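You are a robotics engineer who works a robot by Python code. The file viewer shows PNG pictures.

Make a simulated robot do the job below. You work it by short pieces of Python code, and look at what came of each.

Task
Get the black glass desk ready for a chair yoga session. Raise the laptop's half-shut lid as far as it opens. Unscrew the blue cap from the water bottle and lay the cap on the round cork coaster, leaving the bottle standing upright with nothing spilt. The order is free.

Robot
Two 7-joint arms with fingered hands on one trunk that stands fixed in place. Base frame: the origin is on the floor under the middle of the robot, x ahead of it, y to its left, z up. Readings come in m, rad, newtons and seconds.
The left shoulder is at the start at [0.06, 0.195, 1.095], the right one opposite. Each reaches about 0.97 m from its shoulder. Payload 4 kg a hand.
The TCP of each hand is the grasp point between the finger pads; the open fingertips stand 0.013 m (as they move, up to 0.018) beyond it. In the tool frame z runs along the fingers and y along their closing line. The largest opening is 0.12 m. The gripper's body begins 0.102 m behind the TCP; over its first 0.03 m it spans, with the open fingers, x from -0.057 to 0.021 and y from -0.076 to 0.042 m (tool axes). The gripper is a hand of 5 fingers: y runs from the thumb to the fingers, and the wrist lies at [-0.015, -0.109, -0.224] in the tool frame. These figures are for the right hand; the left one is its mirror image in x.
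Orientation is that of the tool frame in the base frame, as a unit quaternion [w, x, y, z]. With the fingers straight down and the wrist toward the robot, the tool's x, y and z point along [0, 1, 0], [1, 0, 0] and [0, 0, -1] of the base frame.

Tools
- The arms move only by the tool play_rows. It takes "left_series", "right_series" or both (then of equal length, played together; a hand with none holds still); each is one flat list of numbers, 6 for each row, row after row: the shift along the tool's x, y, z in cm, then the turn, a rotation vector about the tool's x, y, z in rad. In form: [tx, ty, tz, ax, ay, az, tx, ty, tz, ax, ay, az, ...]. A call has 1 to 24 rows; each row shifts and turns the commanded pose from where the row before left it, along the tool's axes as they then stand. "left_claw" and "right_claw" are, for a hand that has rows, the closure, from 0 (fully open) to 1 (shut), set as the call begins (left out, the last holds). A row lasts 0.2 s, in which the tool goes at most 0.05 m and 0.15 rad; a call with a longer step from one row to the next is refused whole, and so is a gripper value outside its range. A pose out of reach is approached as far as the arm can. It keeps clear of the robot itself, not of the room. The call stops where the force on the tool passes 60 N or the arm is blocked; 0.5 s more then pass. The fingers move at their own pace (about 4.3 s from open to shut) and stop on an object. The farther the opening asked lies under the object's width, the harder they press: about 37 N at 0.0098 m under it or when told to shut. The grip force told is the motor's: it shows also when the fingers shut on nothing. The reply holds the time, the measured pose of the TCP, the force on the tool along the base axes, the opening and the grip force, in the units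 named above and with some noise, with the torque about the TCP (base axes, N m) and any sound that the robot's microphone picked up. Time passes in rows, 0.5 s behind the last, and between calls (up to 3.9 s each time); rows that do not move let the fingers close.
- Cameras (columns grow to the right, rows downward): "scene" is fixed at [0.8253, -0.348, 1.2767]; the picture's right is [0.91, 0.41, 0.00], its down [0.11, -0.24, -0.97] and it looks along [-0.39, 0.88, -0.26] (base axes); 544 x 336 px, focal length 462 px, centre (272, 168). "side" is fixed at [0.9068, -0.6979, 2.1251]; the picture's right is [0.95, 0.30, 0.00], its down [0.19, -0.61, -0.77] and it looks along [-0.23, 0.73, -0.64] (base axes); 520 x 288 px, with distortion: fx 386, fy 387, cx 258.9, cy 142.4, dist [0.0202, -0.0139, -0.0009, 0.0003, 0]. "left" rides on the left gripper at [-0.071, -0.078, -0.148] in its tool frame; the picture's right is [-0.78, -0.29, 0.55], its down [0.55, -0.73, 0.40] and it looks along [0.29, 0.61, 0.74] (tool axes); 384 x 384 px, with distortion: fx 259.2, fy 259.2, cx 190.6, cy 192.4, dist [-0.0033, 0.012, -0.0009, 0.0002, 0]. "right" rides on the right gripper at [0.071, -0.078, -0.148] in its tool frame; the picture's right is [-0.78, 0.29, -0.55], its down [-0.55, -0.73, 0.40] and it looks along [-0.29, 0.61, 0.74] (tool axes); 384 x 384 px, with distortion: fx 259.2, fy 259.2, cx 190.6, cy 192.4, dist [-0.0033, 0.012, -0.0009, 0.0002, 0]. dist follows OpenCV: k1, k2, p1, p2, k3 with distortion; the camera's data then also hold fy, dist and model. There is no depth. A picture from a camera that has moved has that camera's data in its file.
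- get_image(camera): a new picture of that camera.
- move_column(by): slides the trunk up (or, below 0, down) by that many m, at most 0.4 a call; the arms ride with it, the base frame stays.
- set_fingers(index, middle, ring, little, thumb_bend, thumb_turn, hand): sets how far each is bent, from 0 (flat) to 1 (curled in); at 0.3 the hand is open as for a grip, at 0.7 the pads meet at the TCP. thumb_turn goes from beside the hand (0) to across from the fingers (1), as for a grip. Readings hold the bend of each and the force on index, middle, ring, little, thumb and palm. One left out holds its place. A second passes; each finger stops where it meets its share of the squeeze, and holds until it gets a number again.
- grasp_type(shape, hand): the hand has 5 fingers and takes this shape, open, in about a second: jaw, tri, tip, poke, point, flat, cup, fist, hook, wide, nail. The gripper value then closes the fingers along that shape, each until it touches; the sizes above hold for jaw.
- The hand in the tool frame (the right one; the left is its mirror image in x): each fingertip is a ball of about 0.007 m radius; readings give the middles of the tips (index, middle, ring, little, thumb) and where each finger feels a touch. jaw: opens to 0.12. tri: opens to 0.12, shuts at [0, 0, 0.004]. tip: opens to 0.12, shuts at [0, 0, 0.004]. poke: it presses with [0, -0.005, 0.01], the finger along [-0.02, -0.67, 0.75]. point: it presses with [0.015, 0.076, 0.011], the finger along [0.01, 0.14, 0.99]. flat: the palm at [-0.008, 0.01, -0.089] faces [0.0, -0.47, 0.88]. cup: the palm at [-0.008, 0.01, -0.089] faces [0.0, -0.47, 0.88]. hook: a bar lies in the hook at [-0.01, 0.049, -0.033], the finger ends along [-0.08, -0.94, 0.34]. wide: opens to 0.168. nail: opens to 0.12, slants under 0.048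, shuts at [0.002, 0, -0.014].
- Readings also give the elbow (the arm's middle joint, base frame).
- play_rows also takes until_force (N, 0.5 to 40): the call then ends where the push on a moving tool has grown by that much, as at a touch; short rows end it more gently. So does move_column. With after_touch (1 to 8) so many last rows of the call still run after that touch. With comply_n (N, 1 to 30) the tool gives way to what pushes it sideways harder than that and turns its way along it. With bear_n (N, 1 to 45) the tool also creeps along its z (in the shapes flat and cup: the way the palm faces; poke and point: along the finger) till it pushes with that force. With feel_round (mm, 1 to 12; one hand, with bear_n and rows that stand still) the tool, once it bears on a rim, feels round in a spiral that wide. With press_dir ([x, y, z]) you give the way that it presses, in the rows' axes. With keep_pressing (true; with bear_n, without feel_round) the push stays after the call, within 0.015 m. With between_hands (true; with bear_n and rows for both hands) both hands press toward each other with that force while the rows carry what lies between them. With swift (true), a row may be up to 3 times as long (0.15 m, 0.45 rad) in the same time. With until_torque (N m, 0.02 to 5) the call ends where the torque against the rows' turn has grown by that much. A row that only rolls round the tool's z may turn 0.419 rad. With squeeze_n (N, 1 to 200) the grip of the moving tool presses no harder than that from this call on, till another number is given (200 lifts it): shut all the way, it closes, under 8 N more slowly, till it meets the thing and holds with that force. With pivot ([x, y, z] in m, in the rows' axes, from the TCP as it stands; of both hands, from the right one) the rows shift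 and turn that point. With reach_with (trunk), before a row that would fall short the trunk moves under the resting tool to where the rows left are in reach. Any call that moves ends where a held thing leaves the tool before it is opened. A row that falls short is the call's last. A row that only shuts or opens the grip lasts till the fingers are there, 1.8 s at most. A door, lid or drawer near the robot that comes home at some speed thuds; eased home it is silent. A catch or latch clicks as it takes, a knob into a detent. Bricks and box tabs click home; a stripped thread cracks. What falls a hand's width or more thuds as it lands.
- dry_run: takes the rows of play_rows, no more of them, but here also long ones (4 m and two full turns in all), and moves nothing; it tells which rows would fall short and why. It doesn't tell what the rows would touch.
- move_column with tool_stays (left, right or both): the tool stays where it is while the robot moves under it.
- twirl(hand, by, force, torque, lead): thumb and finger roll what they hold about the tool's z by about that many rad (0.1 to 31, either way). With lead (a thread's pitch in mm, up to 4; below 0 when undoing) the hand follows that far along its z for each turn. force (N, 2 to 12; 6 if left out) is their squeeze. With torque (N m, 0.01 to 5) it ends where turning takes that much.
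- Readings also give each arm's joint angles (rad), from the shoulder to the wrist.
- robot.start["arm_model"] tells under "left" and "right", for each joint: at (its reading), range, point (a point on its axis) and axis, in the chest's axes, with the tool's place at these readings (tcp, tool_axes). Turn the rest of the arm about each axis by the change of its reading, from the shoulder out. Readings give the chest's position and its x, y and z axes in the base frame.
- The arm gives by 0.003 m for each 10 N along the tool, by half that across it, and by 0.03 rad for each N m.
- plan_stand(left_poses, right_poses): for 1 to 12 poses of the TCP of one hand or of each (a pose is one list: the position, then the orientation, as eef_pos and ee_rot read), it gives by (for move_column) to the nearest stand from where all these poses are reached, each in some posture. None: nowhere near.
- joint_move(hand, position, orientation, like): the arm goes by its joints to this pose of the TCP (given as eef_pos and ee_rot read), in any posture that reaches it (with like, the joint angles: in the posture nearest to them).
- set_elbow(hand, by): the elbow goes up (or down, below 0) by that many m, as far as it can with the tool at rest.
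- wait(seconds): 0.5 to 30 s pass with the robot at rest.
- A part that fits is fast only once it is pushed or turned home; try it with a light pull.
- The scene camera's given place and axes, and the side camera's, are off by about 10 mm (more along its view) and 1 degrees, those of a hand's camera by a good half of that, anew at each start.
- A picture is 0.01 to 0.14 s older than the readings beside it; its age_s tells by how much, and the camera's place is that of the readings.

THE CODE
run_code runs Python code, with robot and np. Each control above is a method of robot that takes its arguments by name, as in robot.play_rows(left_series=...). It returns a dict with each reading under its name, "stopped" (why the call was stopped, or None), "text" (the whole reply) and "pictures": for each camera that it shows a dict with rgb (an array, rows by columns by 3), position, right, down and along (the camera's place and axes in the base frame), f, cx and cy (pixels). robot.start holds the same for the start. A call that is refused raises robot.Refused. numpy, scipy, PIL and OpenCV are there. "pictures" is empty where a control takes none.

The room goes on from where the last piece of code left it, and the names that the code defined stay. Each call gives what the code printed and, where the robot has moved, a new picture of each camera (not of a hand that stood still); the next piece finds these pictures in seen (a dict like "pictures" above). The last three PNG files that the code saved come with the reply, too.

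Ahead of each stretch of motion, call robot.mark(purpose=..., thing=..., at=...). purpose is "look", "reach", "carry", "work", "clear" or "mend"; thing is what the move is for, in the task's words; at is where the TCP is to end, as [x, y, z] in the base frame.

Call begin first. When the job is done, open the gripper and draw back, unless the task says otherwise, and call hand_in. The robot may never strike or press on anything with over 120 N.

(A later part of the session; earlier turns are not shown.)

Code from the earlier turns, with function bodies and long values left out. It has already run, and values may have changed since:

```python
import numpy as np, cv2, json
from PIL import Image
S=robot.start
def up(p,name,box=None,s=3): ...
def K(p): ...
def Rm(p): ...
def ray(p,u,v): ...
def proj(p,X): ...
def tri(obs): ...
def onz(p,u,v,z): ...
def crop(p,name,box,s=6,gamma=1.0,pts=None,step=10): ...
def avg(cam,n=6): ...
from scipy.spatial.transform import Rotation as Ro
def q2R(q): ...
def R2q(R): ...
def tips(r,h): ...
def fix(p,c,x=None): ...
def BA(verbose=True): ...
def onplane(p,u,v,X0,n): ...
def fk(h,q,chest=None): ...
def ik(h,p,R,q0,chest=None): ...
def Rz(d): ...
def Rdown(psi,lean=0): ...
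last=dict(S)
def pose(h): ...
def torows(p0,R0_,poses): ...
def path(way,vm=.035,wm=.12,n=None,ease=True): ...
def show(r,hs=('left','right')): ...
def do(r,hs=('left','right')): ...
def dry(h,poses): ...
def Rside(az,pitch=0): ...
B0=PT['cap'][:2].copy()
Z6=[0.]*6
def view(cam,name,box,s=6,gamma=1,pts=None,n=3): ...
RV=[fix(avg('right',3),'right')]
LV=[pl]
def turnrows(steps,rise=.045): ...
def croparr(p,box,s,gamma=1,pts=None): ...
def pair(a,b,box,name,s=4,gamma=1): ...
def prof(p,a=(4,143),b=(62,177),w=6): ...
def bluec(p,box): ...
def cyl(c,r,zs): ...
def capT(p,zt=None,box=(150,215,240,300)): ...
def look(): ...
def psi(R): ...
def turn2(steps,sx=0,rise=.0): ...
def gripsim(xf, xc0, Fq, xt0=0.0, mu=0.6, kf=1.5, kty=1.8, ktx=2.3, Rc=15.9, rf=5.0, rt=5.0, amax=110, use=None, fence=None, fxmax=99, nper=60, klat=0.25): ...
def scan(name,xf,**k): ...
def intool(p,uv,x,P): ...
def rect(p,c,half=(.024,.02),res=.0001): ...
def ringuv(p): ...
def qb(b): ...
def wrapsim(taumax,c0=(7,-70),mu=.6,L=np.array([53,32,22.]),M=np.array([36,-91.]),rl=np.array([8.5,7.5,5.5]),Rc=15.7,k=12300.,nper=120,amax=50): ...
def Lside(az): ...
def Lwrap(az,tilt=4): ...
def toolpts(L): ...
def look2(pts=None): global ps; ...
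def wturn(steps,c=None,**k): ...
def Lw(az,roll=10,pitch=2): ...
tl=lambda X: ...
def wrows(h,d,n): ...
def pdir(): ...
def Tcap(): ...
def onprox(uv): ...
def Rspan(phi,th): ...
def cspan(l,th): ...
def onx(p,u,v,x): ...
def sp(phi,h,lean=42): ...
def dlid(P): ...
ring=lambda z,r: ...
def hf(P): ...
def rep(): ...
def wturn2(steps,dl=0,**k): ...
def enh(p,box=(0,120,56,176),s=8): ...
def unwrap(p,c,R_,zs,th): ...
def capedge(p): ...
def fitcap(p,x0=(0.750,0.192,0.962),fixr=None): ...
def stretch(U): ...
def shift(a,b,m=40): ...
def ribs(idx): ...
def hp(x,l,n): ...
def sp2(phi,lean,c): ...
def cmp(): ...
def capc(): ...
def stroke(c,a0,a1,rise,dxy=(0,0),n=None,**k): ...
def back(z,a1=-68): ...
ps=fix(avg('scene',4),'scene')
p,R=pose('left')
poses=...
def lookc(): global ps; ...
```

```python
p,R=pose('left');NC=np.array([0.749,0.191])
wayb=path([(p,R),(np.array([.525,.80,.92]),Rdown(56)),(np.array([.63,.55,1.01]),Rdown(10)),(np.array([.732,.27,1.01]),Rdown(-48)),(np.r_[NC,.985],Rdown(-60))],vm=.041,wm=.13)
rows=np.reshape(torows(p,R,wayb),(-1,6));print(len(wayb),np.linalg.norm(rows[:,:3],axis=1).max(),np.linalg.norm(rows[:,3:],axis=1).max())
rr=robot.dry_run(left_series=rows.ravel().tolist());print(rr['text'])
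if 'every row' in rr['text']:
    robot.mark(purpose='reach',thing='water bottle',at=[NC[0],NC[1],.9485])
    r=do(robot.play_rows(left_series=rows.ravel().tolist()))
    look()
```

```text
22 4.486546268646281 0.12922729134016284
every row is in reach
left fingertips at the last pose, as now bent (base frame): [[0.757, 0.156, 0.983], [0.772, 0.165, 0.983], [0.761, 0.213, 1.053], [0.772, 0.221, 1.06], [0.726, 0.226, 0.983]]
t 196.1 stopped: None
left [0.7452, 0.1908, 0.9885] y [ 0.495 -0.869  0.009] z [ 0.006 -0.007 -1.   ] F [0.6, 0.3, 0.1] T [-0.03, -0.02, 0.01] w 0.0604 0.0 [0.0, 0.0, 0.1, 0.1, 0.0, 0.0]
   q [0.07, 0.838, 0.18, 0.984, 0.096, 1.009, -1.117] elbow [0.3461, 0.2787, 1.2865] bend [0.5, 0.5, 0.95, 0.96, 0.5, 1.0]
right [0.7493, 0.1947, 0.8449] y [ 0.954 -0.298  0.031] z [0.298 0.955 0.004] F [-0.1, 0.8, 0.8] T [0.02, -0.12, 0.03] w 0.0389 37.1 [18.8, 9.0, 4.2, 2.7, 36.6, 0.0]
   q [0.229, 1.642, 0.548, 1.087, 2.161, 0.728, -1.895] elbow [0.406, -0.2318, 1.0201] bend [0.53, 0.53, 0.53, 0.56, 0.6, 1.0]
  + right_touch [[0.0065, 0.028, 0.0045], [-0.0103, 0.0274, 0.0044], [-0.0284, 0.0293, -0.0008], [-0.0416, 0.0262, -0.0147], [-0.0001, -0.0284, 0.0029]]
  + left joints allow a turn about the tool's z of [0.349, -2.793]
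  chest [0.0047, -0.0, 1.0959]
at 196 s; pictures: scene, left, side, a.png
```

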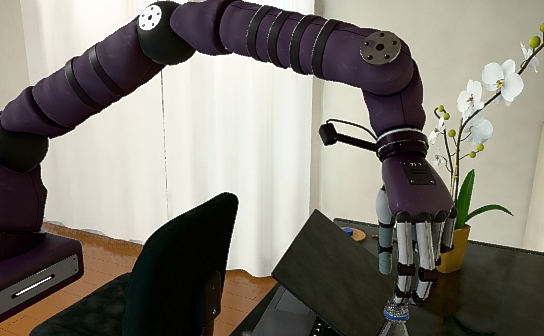

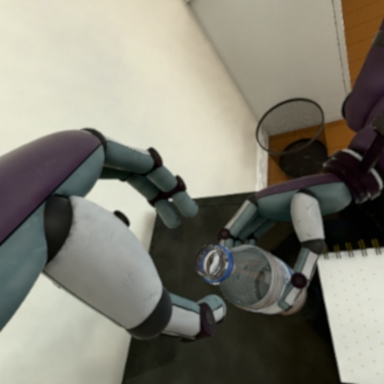

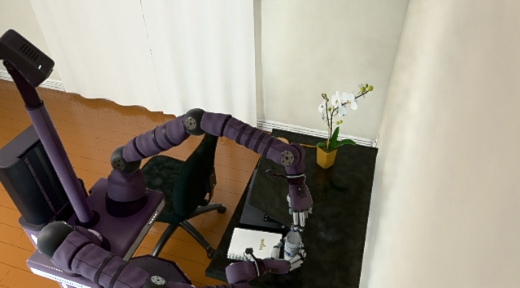

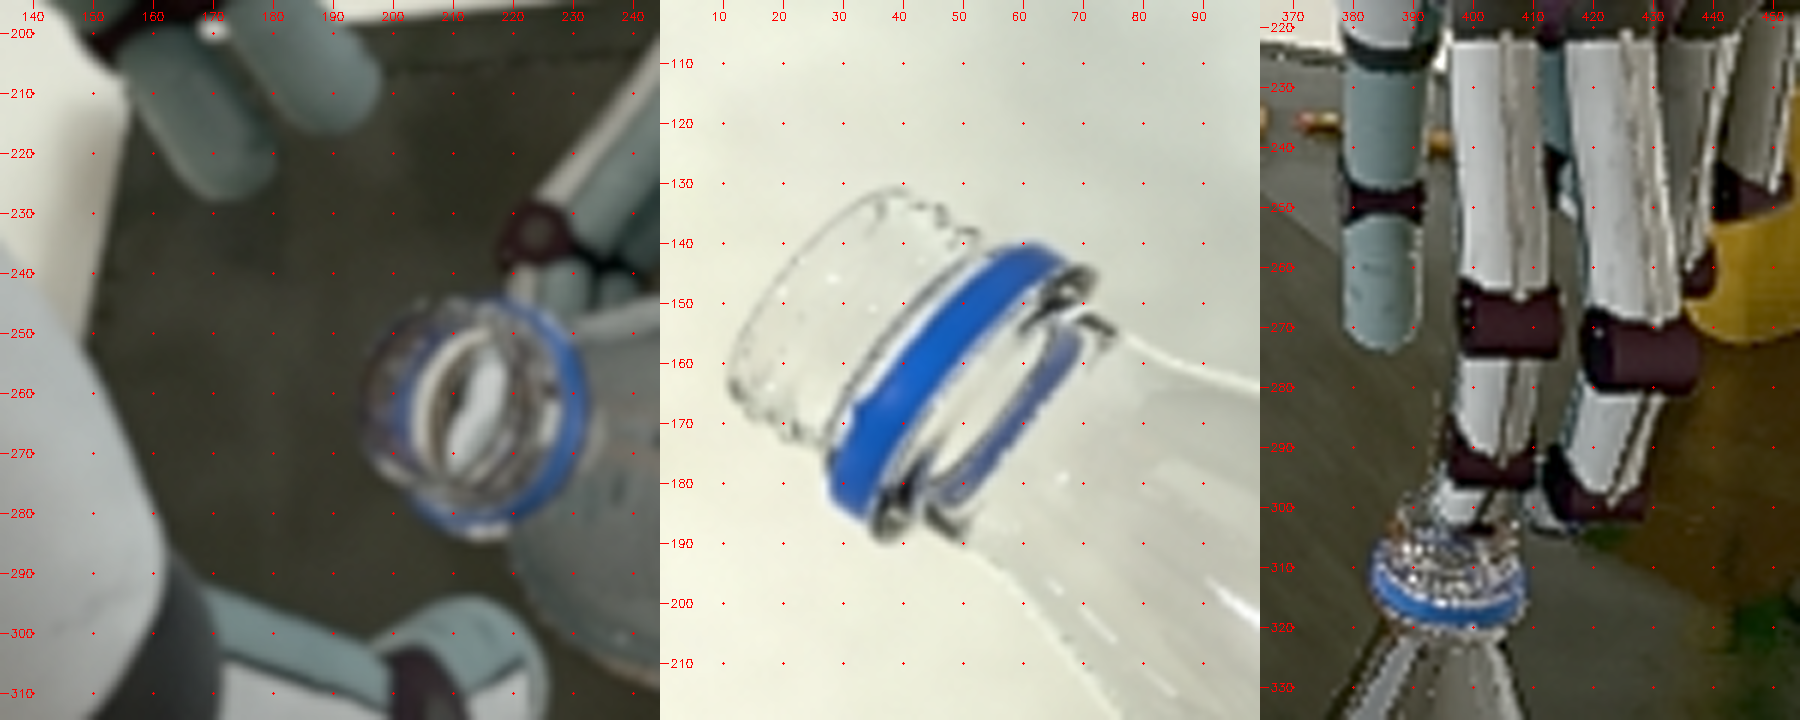

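```python
p,R=pose('left');NC=np.array([0.7495,0.191])
way=path([(p,R),(np.r_[NC,.9485],Rdown(-60))],vm=.012)
r=do(robot.play_rows(left_series=torows(p,R,way),left_claw=0.6),('left',))
p,R=pose('left');d=np.r_[NC,.9485]-p;print(d)
look();print(onz(LV[-1],*(capT(LV[-1])),0.944))
```

```text
t 198.8 stopped: None
left [0.7498, 0.1923, 0.9473] y [ 0.502 -0.865 -0.001] z [-0.002 -0.001 -1.   ] F [0.1, -1.0, 0.0] T [0.0, -0.03, 0.01] w 0.0492 0.1 [0.1, 0.0, 0.0, 0.0, 0.1, 0.0]
   q [0.091, 0.89, 0.178, 0.995, 0.096, 0.951, -1.145] elbow [0.3571, 0.2767, 1.2687] bend [0.54, 0.54, 0.95, 0.96, 0.54, 1.0]
  + right_touch [[0.006, 0.0277, 0.0036], [-0.0111, 0.0281, 0.0036], [-0.0279, 0.0285, -0.0014], [-0.0424, 0.0268, -0.0139], [-0.0003, -0.0281, 0.0029]]
  + left joints allow a turn about the tool's z of [0.524, -2.793]
  chest [0.0047, -0.0001, 1.0959]
[-0.0003 -0.0013  0.0012]
[0.737  0.1928 0.944 ]
at 199 s; pictures: scene, left, side, a.png
```

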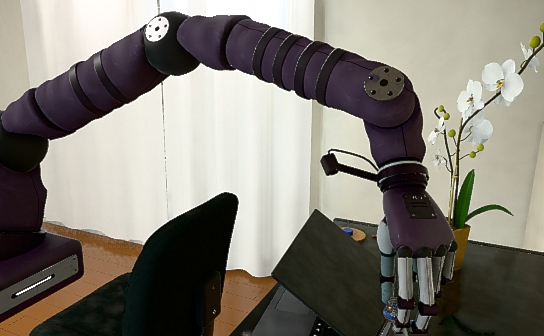

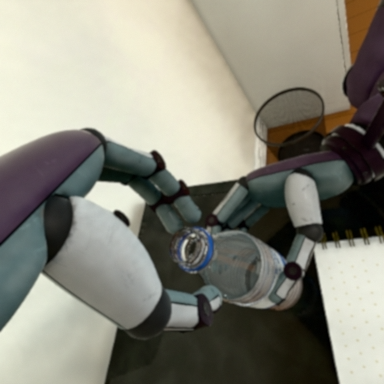

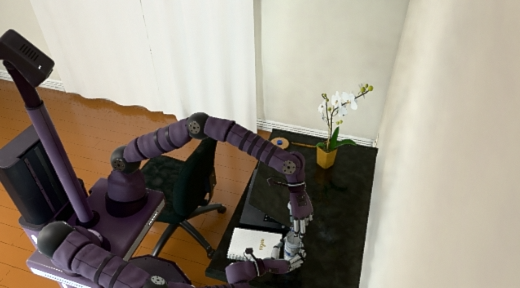

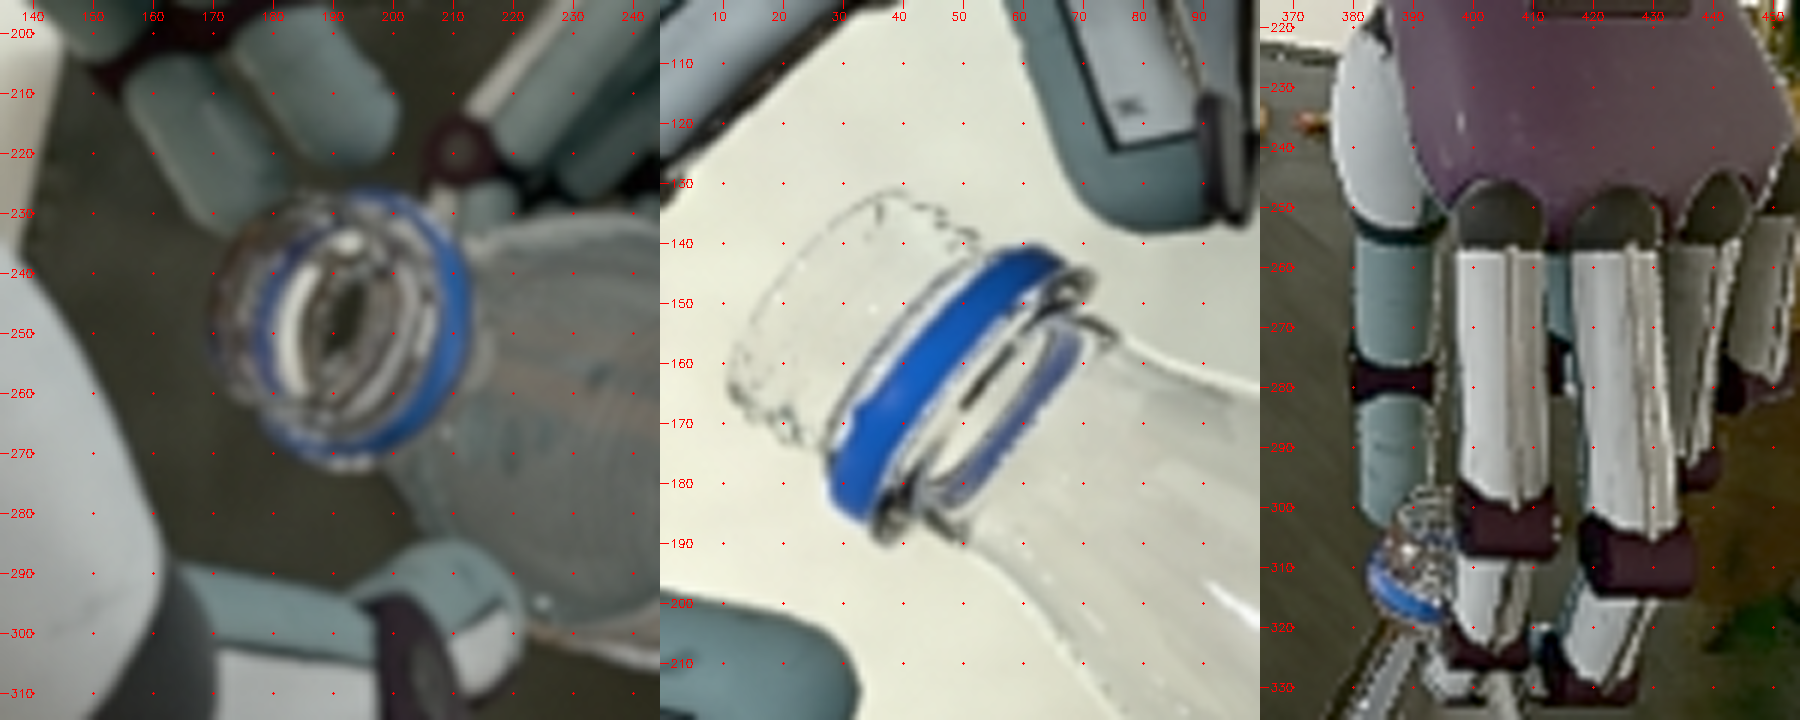

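```python
p,R=pose('left')
a=R.T@(onz(LV[-1],195,248.5,p[2]-.0035)-p);b=R.T@(onz(LV[-1],194.7,255.7,p[2]-.005)-p);print(a,b,a-b)
e=(a-b);e[2]=0;e=0.8*e+np.array([0,0,-.0012]);print(e)
r=do(robot.play_rows(left_series=[float(v) for v in (*(50*e),0,0,0)]*2+Z6*4,left_claw=1,squeeze_n=26))
c=capc();print(last['left_fingertips']);look()
```

```text
[-0.0036 -0.      0.0035] [-0.0009 -0.004   0.005 ] [-0.0028  0.004  -0.0015]
[-0.0022  0.0032 -0.0012]
t 200.6 stopped: None
left [0.749, 0.1873, 0.9491] y [ 0.502 -0.865  0.001] z [-0.001 -0.002 -1.   ] F [-0.4, -0.9, -0.3] T [-0.09, -0.04, 0.0] w 0.018 26.3 [10.5, 12.6, 0.1, 0.0, 20.9, 0.0]
   q [0.084, 0.887, 0.176, 1.002, 0.096, 0.946, -1.138] elbow [0.3535, 0.2802, 1.2708] bend [0.66, 0.65, 0.97, 0.98, 0.63, 1.0]
right [0.7494, 0.1949, 0.845] y [ 0.954 -0.297  0.03 ] z [0.297 0.955 0.003] F [0.5, 1.0, 1.4] T [0.06, -0.05, 0.01] w 0.0389 37.2 [18.4, 8.9, 4.1, 2.6, 35.7, 0.1]
   q [0.229, 1.642, 0.55, 1.087, 2.162, 0.726, -1.895] elbow [0.4053, -0.2301, 1.0191] bend [0.53, 0.53, 0.53, 0.56, 0.6, 1.0]
  + left_mean force [0.19, -0.65, 0.09]
  + left_touch [[-0.0061, 0.0089, 0.004], [0.0064, 0.0109, 0.01], None, None, [0.0003, -0.0133, 0.0036]]
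  + right_mean force [-0.34, -0.02, 1.95]
  + right_touch [[0.0058, 0.0273, 0.0039], [-0.0107, 0.0282, 0.0038], [-0.0276, 0.0286, -0.0015], [-0.0413, 0.0272, -0.0139], [0.0, -0.0273, 0.003]]
  + left joints allow a turn about the tool's z of [0.524, -2.793]
  chest [0.0047, -0.0001, 1.0959]
cap in tool [ 0.0077 -0.0019  0.0059] world [0.7547 0.1928 0.9432]
[[-0.0078, 0.0128, 0.0037], [0.0093, 0.0154, 0.0032], [0.0242, -0.0096, -0.0705], [0.0366, -0.0097, -0.0761], [-0.0006, -0.0182, 0.0032]]
at 201 s; pictures: scene, left, side, a.png
```

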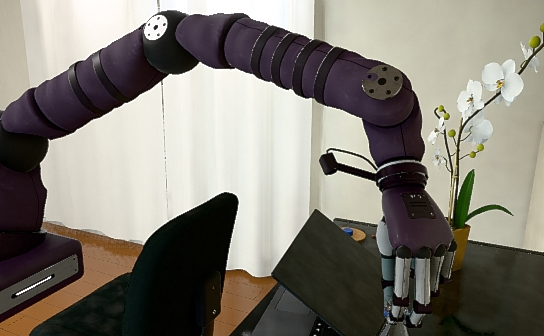

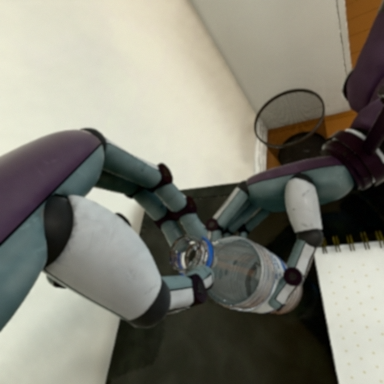

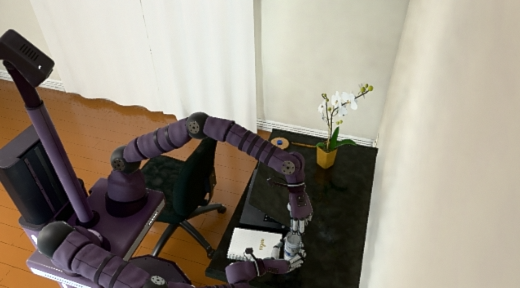

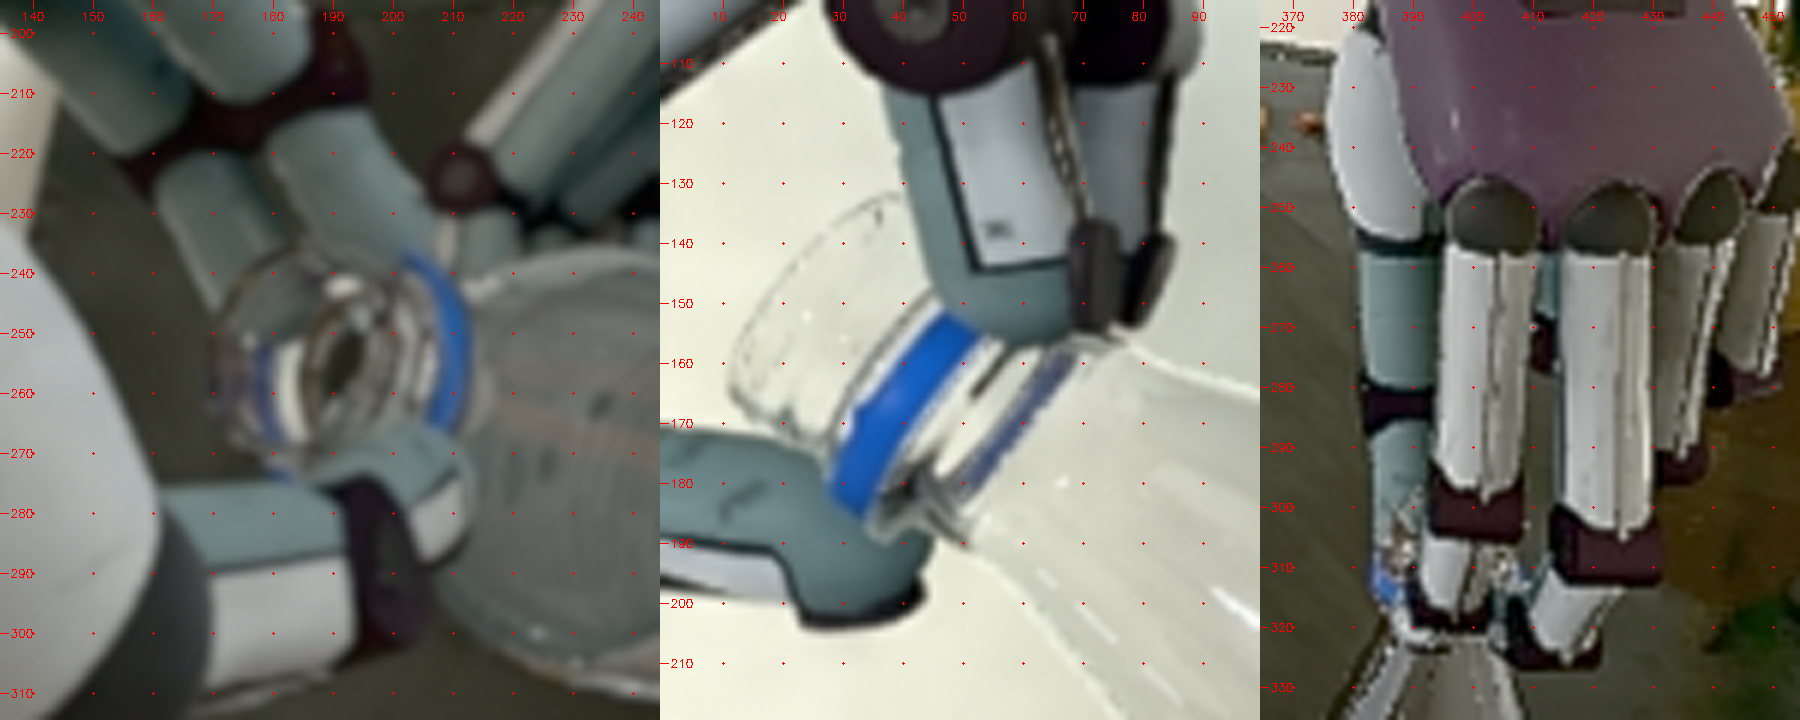

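```python
p,R=pose('right');print(R[:,2],S['right_eef_pos'] if 'right_eef_pos' in S else None)
tgt=p-0.16*R[:,2]+[-.06,-.04,.03]
wayr=path([(p,R),(p-0.06*R[:,2]+[0,0,.005],R),(tgt,R)],vm=.03)
dry('right',wayr)
robot.mark(purpose='clear',thing='water bottle',at=tgt.tolist())
r=do(robot.play_rows(right_series=Z6*8,right_claw=0.2))
print(last['left_fingertips'],last['right_fingertips']);look()
```

```text
[0.2968 0.9549 0.0025] [0.4867, 0.0569, 1.1967]
every row is in reach
right fingertips at the last pose, as now bent (base frame): [[0.673, -0.003, 0.881], [0.674, -0.003, 0.864], [0.674, -0.008, 0.847], [0.668, -0.022, 0.833], [0.612, 0.015, 0.873]]
t 203.2 stopped: None
left [0.7492, 0.1877, 0.9495] y [ 0.502 -0.865  0.   ] z [ 0.  0. -1.] F [1.2, -0.9, -0.1] T [-0.07, -0.11, 0.04] w 0.0145 26.3 [12.3, 16.2, 0.1, 0.1, 25.0, 0.0]
   q [0.086, 0.885, 0.178, 1.004, 0.098, 0.944, -1.14] elbow [0.3575, 0.2786, 1.2705] bend [0.66, 0.65, 1.0, 1.0, 0.62, 1.0]
right [0.7493, 0.1948, 0.8446] y [ 0.954 -0.298  0.027] z [0.298 0.955 0.003] F [-0.6, -0.9, 0.2] T [-0.01, 0.01, 0.01] w 0.0962 0.0 [0.0, 0.1, 0.0, 0.0, 0.1, 0.0]
   q [0.229, 1.642, 0.55, 1.089, 2.162, 0.724, -1.895] elbow [0.4048, -0.2294, 1.0183] bend [0.38, 0.38, 0.38, 0.38, 0.38, 0.98]
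  + left_mean force [-0.04, -0.72, 0.57]
  + left_touch [[-0.007, 0.0084, 0.0053], [0.0056, 0.0112, 0.0106], None, None, [0.0, -0.0144, 0.0038]]
  + right_mean force [0.1, 0.12, 0.39]
  + right joints allow a turn about the tool's z of [2.269, -1.047]
  chest [0.0047, -0.0001, 1.0959]
[[-0.0088, 0.0127, 0.0034], [0.0092, 0.0156, 0.0049], [0.0247, -0.0058, -0.0782], [0.0381, -0.0063, -0.0833], [-0.001, -0.0181, 0.0035]] [[0.0059, 0.0551, 0.0054], [-0.0115, 0.0551, 0.0047], [-0.0274, 0.0559, 0.0007], [-0.0422, 0.0589, -0.0152], [0.0001, -0.0558, 0.0033]]
at 203 s; pictures: scene, right, left, side, a.png
```

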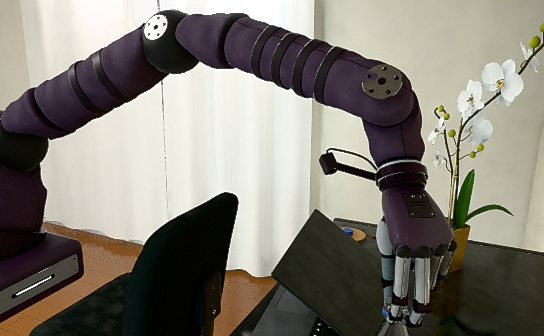

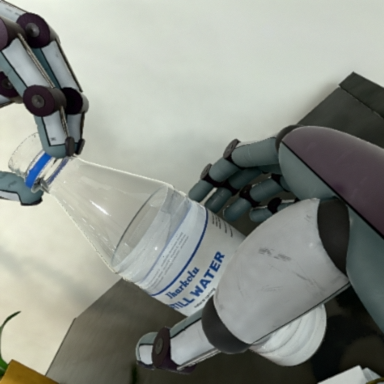

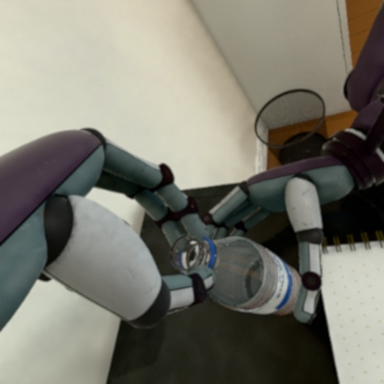

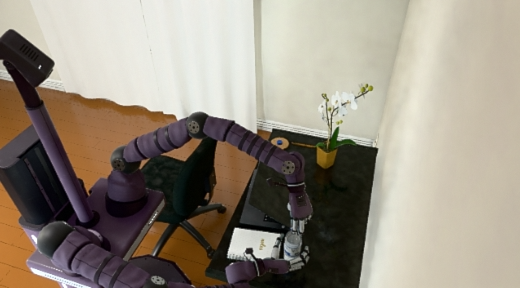

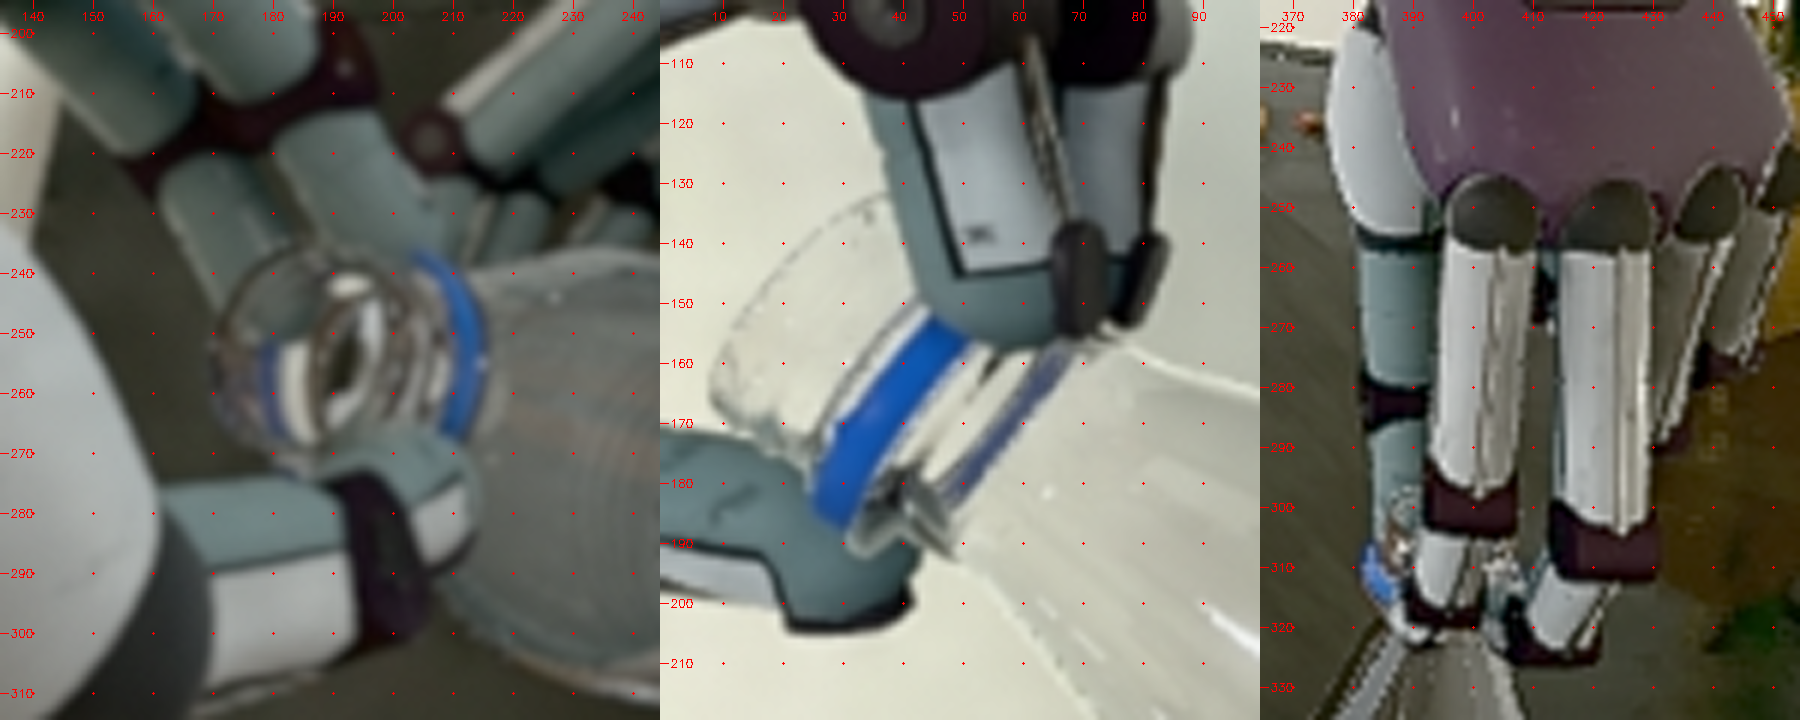

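```python
rr_=torows(*pose('right'),wayr);n=len(rr_)//6;print(n)
r=do(robot.play_rows(right_series=rr_,left_series=Z6*(n-4)+wrows('left',[0,0,.012],4)))
print(last['left_fingertips'])
def lookb():
    global ps
    LV.append(fix(avg('left',3),'left'));RV.append(fix(avg('right',3),'right'));ps=fix(avg('scene',3),'scene')
    p=pose('left')[0];ax=np.array([p-[0,0,h] for h in (0,.05,.1,.15,.202)])
    t=np.linspace(0,6.283,20);ax=np.vstack([ax,np.c_[p[0]+.03*np.cos(t),p[1]+.03*np.sin(t),0*t+p[2]-.2]])
    Image.fromarray(np.hstack([croparr(LV[-2],(160,210,320,340),4,.8),croparr(LV[-1],(160,210,320,340),4,.8)])).save('a.png')
    Image.fromarray(croparr(RV[-1],(0,0,384,384),3,.8,proj(RV[-1],ax))).save('b.png')
lookb()
```

```text
10
t 206.1 stopped: None
left [0.7502, 0.1874, 0.9627] y [ 0.502 -0.865 -0.004] z [-0.001  0.004 -1.   ] F [-0.8, 0.0, -4.6] T [-0.01, 0.0, 0.03] w 0.0143 26.4 [11.2, 12.3, 0.0, 0.0, 22.7, 0.0]
   q [0.077, 0.878, 0.178, 0.988, 0.091, 0.969, -1.126] elbow [0.3508, 0.2777, 1.2736] bend [0.65, 0.65, 1.0, 1.0, 0.62, 1.0]
right [0.6418, 0.0008, 0.8747] y [ 0.955 -0.296  0.028] z [0.296 0.955 0.002] F [0.9, 0.0, 0.0] T [-0.02, -0.02, 0.03] w 0.0962 0.0 [0.0, 0.0, 0.0, 0.0, 0.0, 0.0]
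   q [0.665, 1.257, 0.475, 1.728, 1.998, 0.902, -1.902] elbow [0.3412, -0.4086, 1.102] bend [0.38, 0.38, 0.38, 0.38, 0.38, 0.98]
  + left_touch [[-0.0082, 0.0091, 0.0049], [0.0062, 0.0106, 0.0099], None, None, [-0.0001, -0.0131, 0.0032]]
  + left joints allow a turn about the tool's z of [0.349, -2.793]
  + right joints allow a turn about the tool's z of [3.84, -2.269]
  chest [0.0044, 0.0, 1.0951]
[[-0.0103, 0.0126, 0.005], [0.0102, 0.0141, 0.0055], [0.0247, -0.0058, -0.0782], [0.0381, -0.0063, -0.0833], [0.0, -0.0177, 0.0036]]
at 206 s; pictures: scene, right, left, side, a.png, b.png
```

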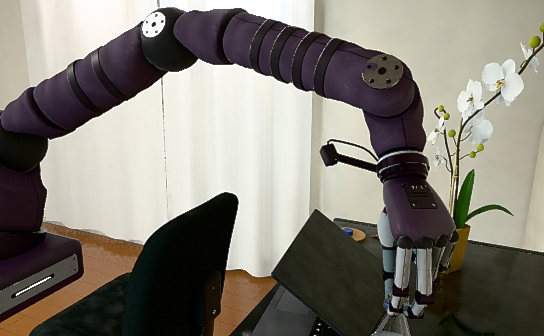

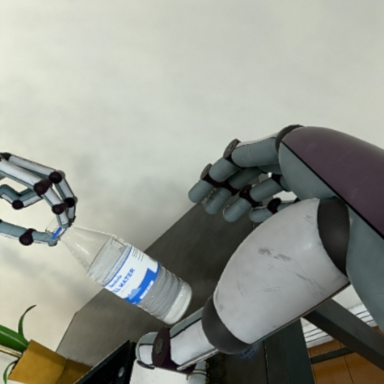

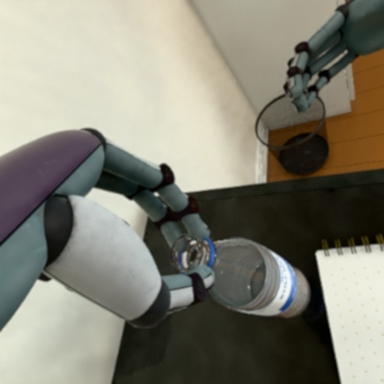

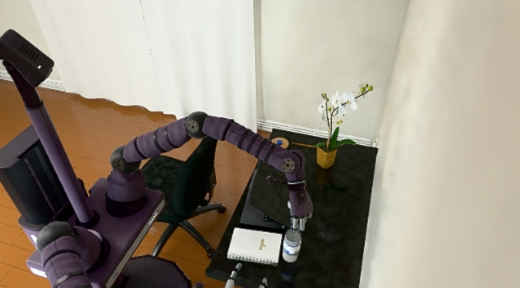

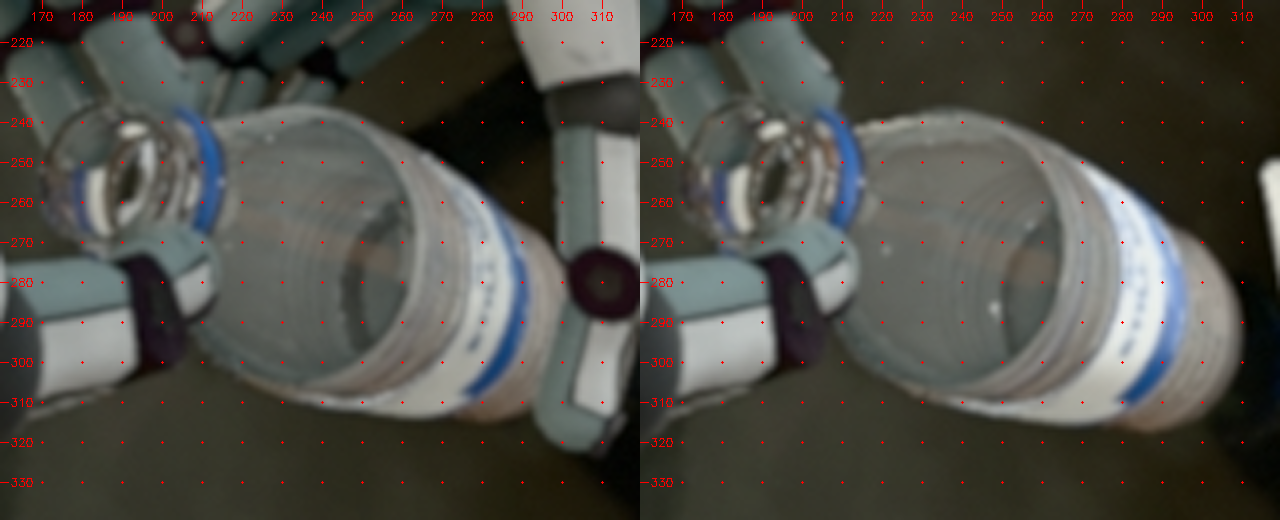

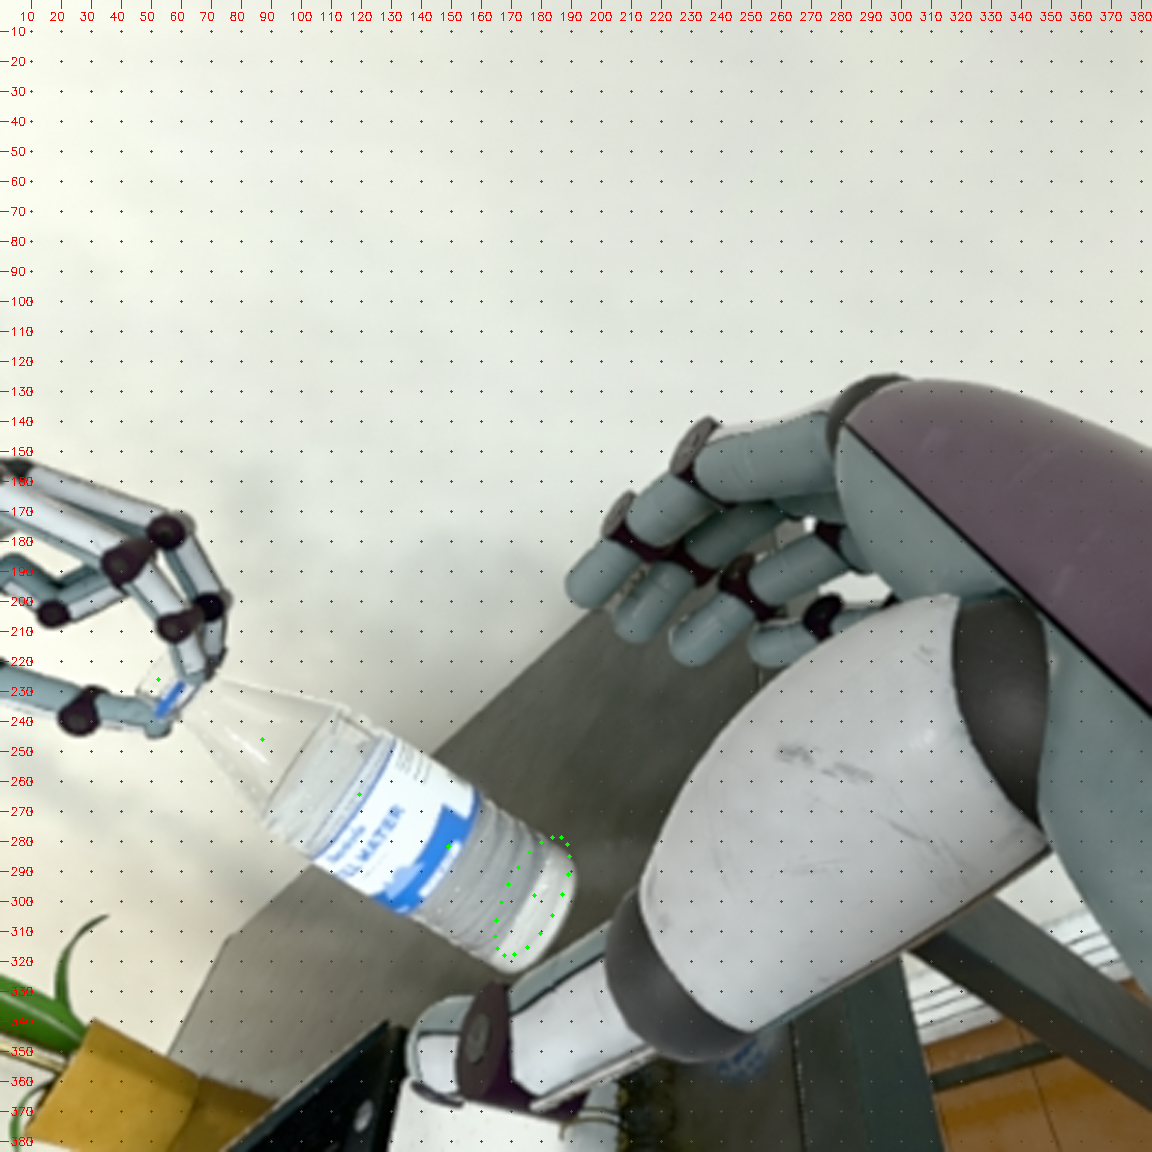

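```python
p,R=pose('left');BH=np.array(B0[:2])+[0,.003]
wayh=path([(p,R),(np.array([.755,.215,1.012]),Rdown(-56)),(np.array([.748,.35,1.04]),Rdown(-37)),(np.array([.69,.57,1.06]),Rdown(3)),(np.array([.638,.692,1.045]),Rdown(24)),(np.r_[BH,1.0],Rdown(27))],vm=.03,wm=.1)
rows=np.reshape(torows(p,R,wayh),(-1,6));print(len(wayh),np.linalg.norm(rows[:,:3],axis=1).max(),np.linalg.norm(rows[:,3:],axis=1).max())
t=np.linspace(0,6.283,16);base=np.c_[.033*np.cos(t),.033*np.sin(t),0*t-.203]
print(np.round([dlid(q+base).min() for q,_ in wayh],3))
rr=robot.dry_run(left_series=rows.ravel().tolist());print(rr['text'])
```

```text
23 3.329381374255869 0.08802502212131877
[0.089 0.084 0.076 0.064 0.052 0.048 0.051 0.055 0.057 0.059 0.06  0.06  0.059 0.057 0.055 0.051 0.046 0.039 0.033 0.035 0.035 0.033 0.034]
every row is in reach
left fingertips at the last pose, as now bent (base frame): [[0.646, 0.706, 0.993], [0.638, 0.724, 0.993], [0.614, 0.729, 1.076], [0.607, 0.74, 1.082], [0.614, 0.701, 0.995]]
at 206 s; pictures: scene, side
```

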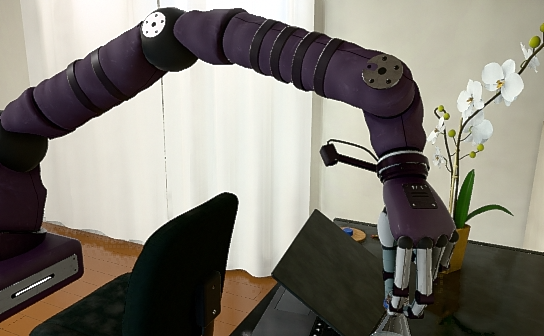

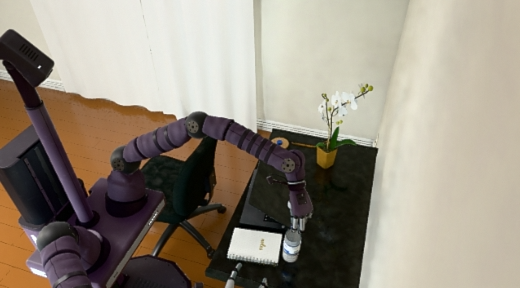

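```python
robot.mark(purpose='carry',thing='water bottle',at=[BH[0],BH[1],.9495])
r=do(robot.play_rows(left_series=rows.ravel().tolist()),('left',))
print(last['left_fingertips'])
LV.append(fix(avg('left',3),'left'));ps=fix(avg('scene',3),'scene');p=pose('left')[0]
Image.fromarray(np.hstack([croparr(LV[-2],(160,210,320,340),4,.8),croparr(LV[-1],(160,210,320,340),4,.8)])).save('a.png')
Image.fromarray(croparr(ps,(310,110,480,280),5,.7,proj(ps,np.array([p-[0,0,h] for h in (0,.05,.1,.15,.202)])))).save('b.png')
```

```text
t 212.0 stopped: None
left [0.6319, 0.7091, 0.9989] y [0.892 0.451 0.001] z [ 0.002 -0.001 -1.   ] F [0.3, -0.2, -4.3] T [0.05, -0.02, 0.01] w 0.0142 26.2 [13.7, 14.2, 0.0, 0.0, 24.0, 0.0]
   q [0.485, 0.75, -0.295, 0.813, 0.112, 0.747, -0.3] elbow [0.2922, 0.3992, 1.2722] bend [0.66, 0.65, 1.0, 1.0, 0.62, 1.0]
  + left_touch [[-0.0075, 0.009, 0.0048], [0.0055, 0.0108, 0.0089], None, None, [-0.0009, -0.0125, 0.0041]]
  + left joints allow a turn about the tool's z of [0.349, -1.222]
  chest [0.0023, 0.0007, 1.0948]
[[-0.0103, 0.0126, 0.005], [0.008, 0.0139, 0.0052], [0.0247, -0.0058, -0.0782], [0.0381, -0.0063, -0.0833], [-0.0006, -0.0177, 0.0031]]
at 212 s; pictures: scene, left, side, a.png, b.png
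```

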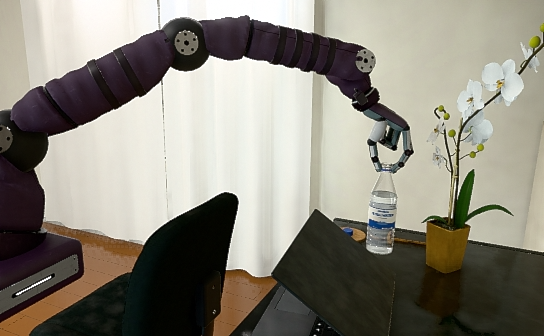

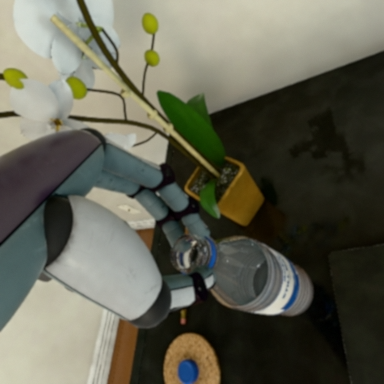

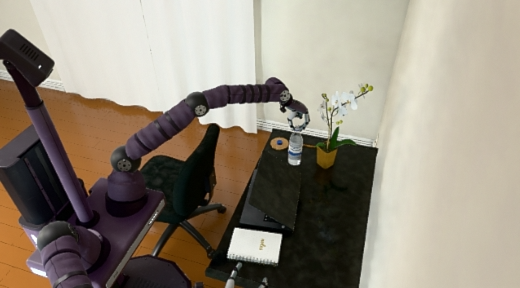

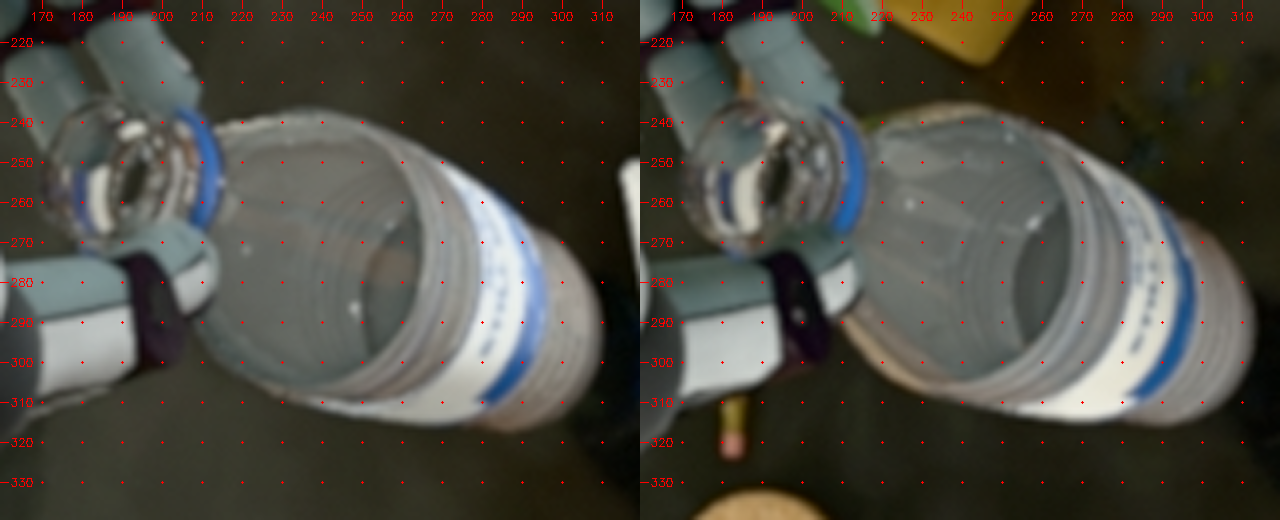

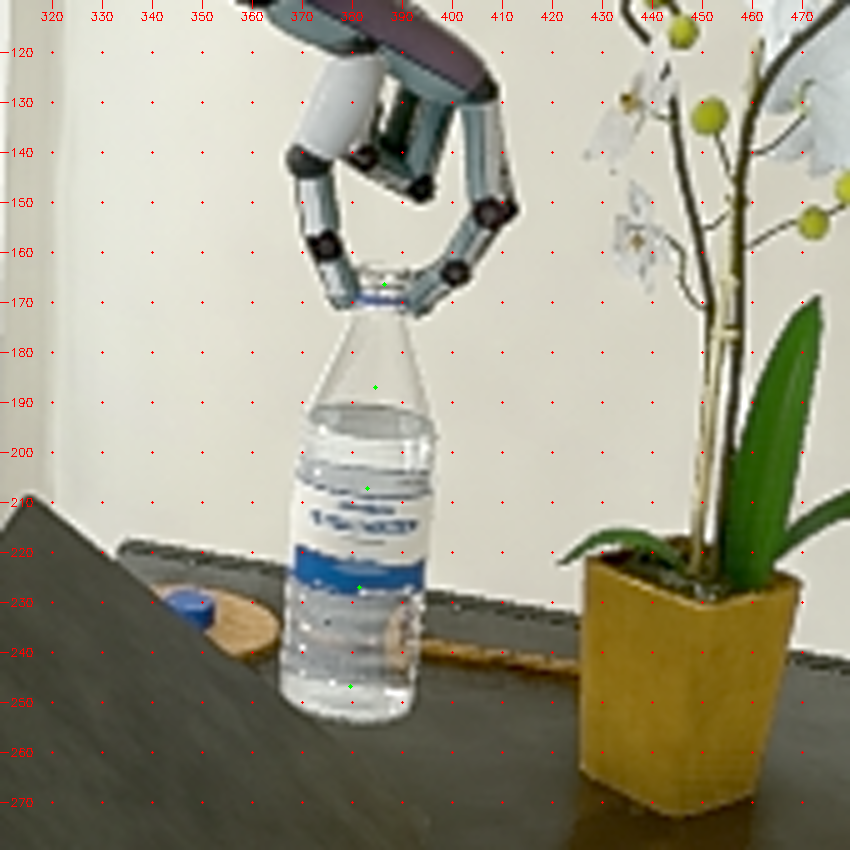

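```python
p,R=pose('left');R1=R@Ro.from_rotvec([0,.036,0]).as_matrix()
poses=path([(p,R),(np.r_[BH,.958],R1)],vm=.008)+[(np.r_[BH,z],R1) for z in np.arange(.956,.9415,-.0015)]
r=do(robot.play_rows(left_series=torows(p,R,poses),until_force=5),('left',))
def lookh():
    global ps
    LV.append(fix(avg('left',3),'left'));ps=fix(avg('scene',3),'scene');p=pose('left')[0]
    Image.fromarray(np.hstack([croparr(LV[-1],(150,190,320,360),5,.8),croparr(ps,(310,110,480,280),5,.7)])).save('a.png')
lookh()
```

```text
t 216.0 stopped: stopped in row 16 (left hand): the force on the tool changed by as much as was asked; the commanded pose now lies on the row's line, as far along as the tool got
left [0.6288, 0.7062, 0.9504] y [ 0.892  0.453 -0.007] z [-0.021  0.027 -0.999] F [0.1, -0.3, -1.6] T [0.01, 0.01, 0.0] w 0.0138 26.0 [14.4, 18.6, 0.0, 0.0, 25.8, 0.0]
   q [0.475, 0.78, -0.316, 0.906, 0.11, 0.627, -0.311] elbow [0.2964, 0.3999, 1.2609] bend [0.66, 0.65, 1.0, 1.0, 0.62, 1.0]
  + left_touch [[-0.0081, 0.0086, 0.005], [0.0032, 0.0112, 0.0093], None, None, [-0.0011, -0.0142, 0.0036]]
  + left joints allow a turn about the tool's z of [0.524, -1.396]
  + stopped in row 16 (left hand) the force on the tool changed by as much as was asked; the commanded pose now lies on the row's line, as far along as the tool got
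  chest [0.0022, 0.0005, 1.0948]
at 216 s; pictures: scene, left, side, a.png
```

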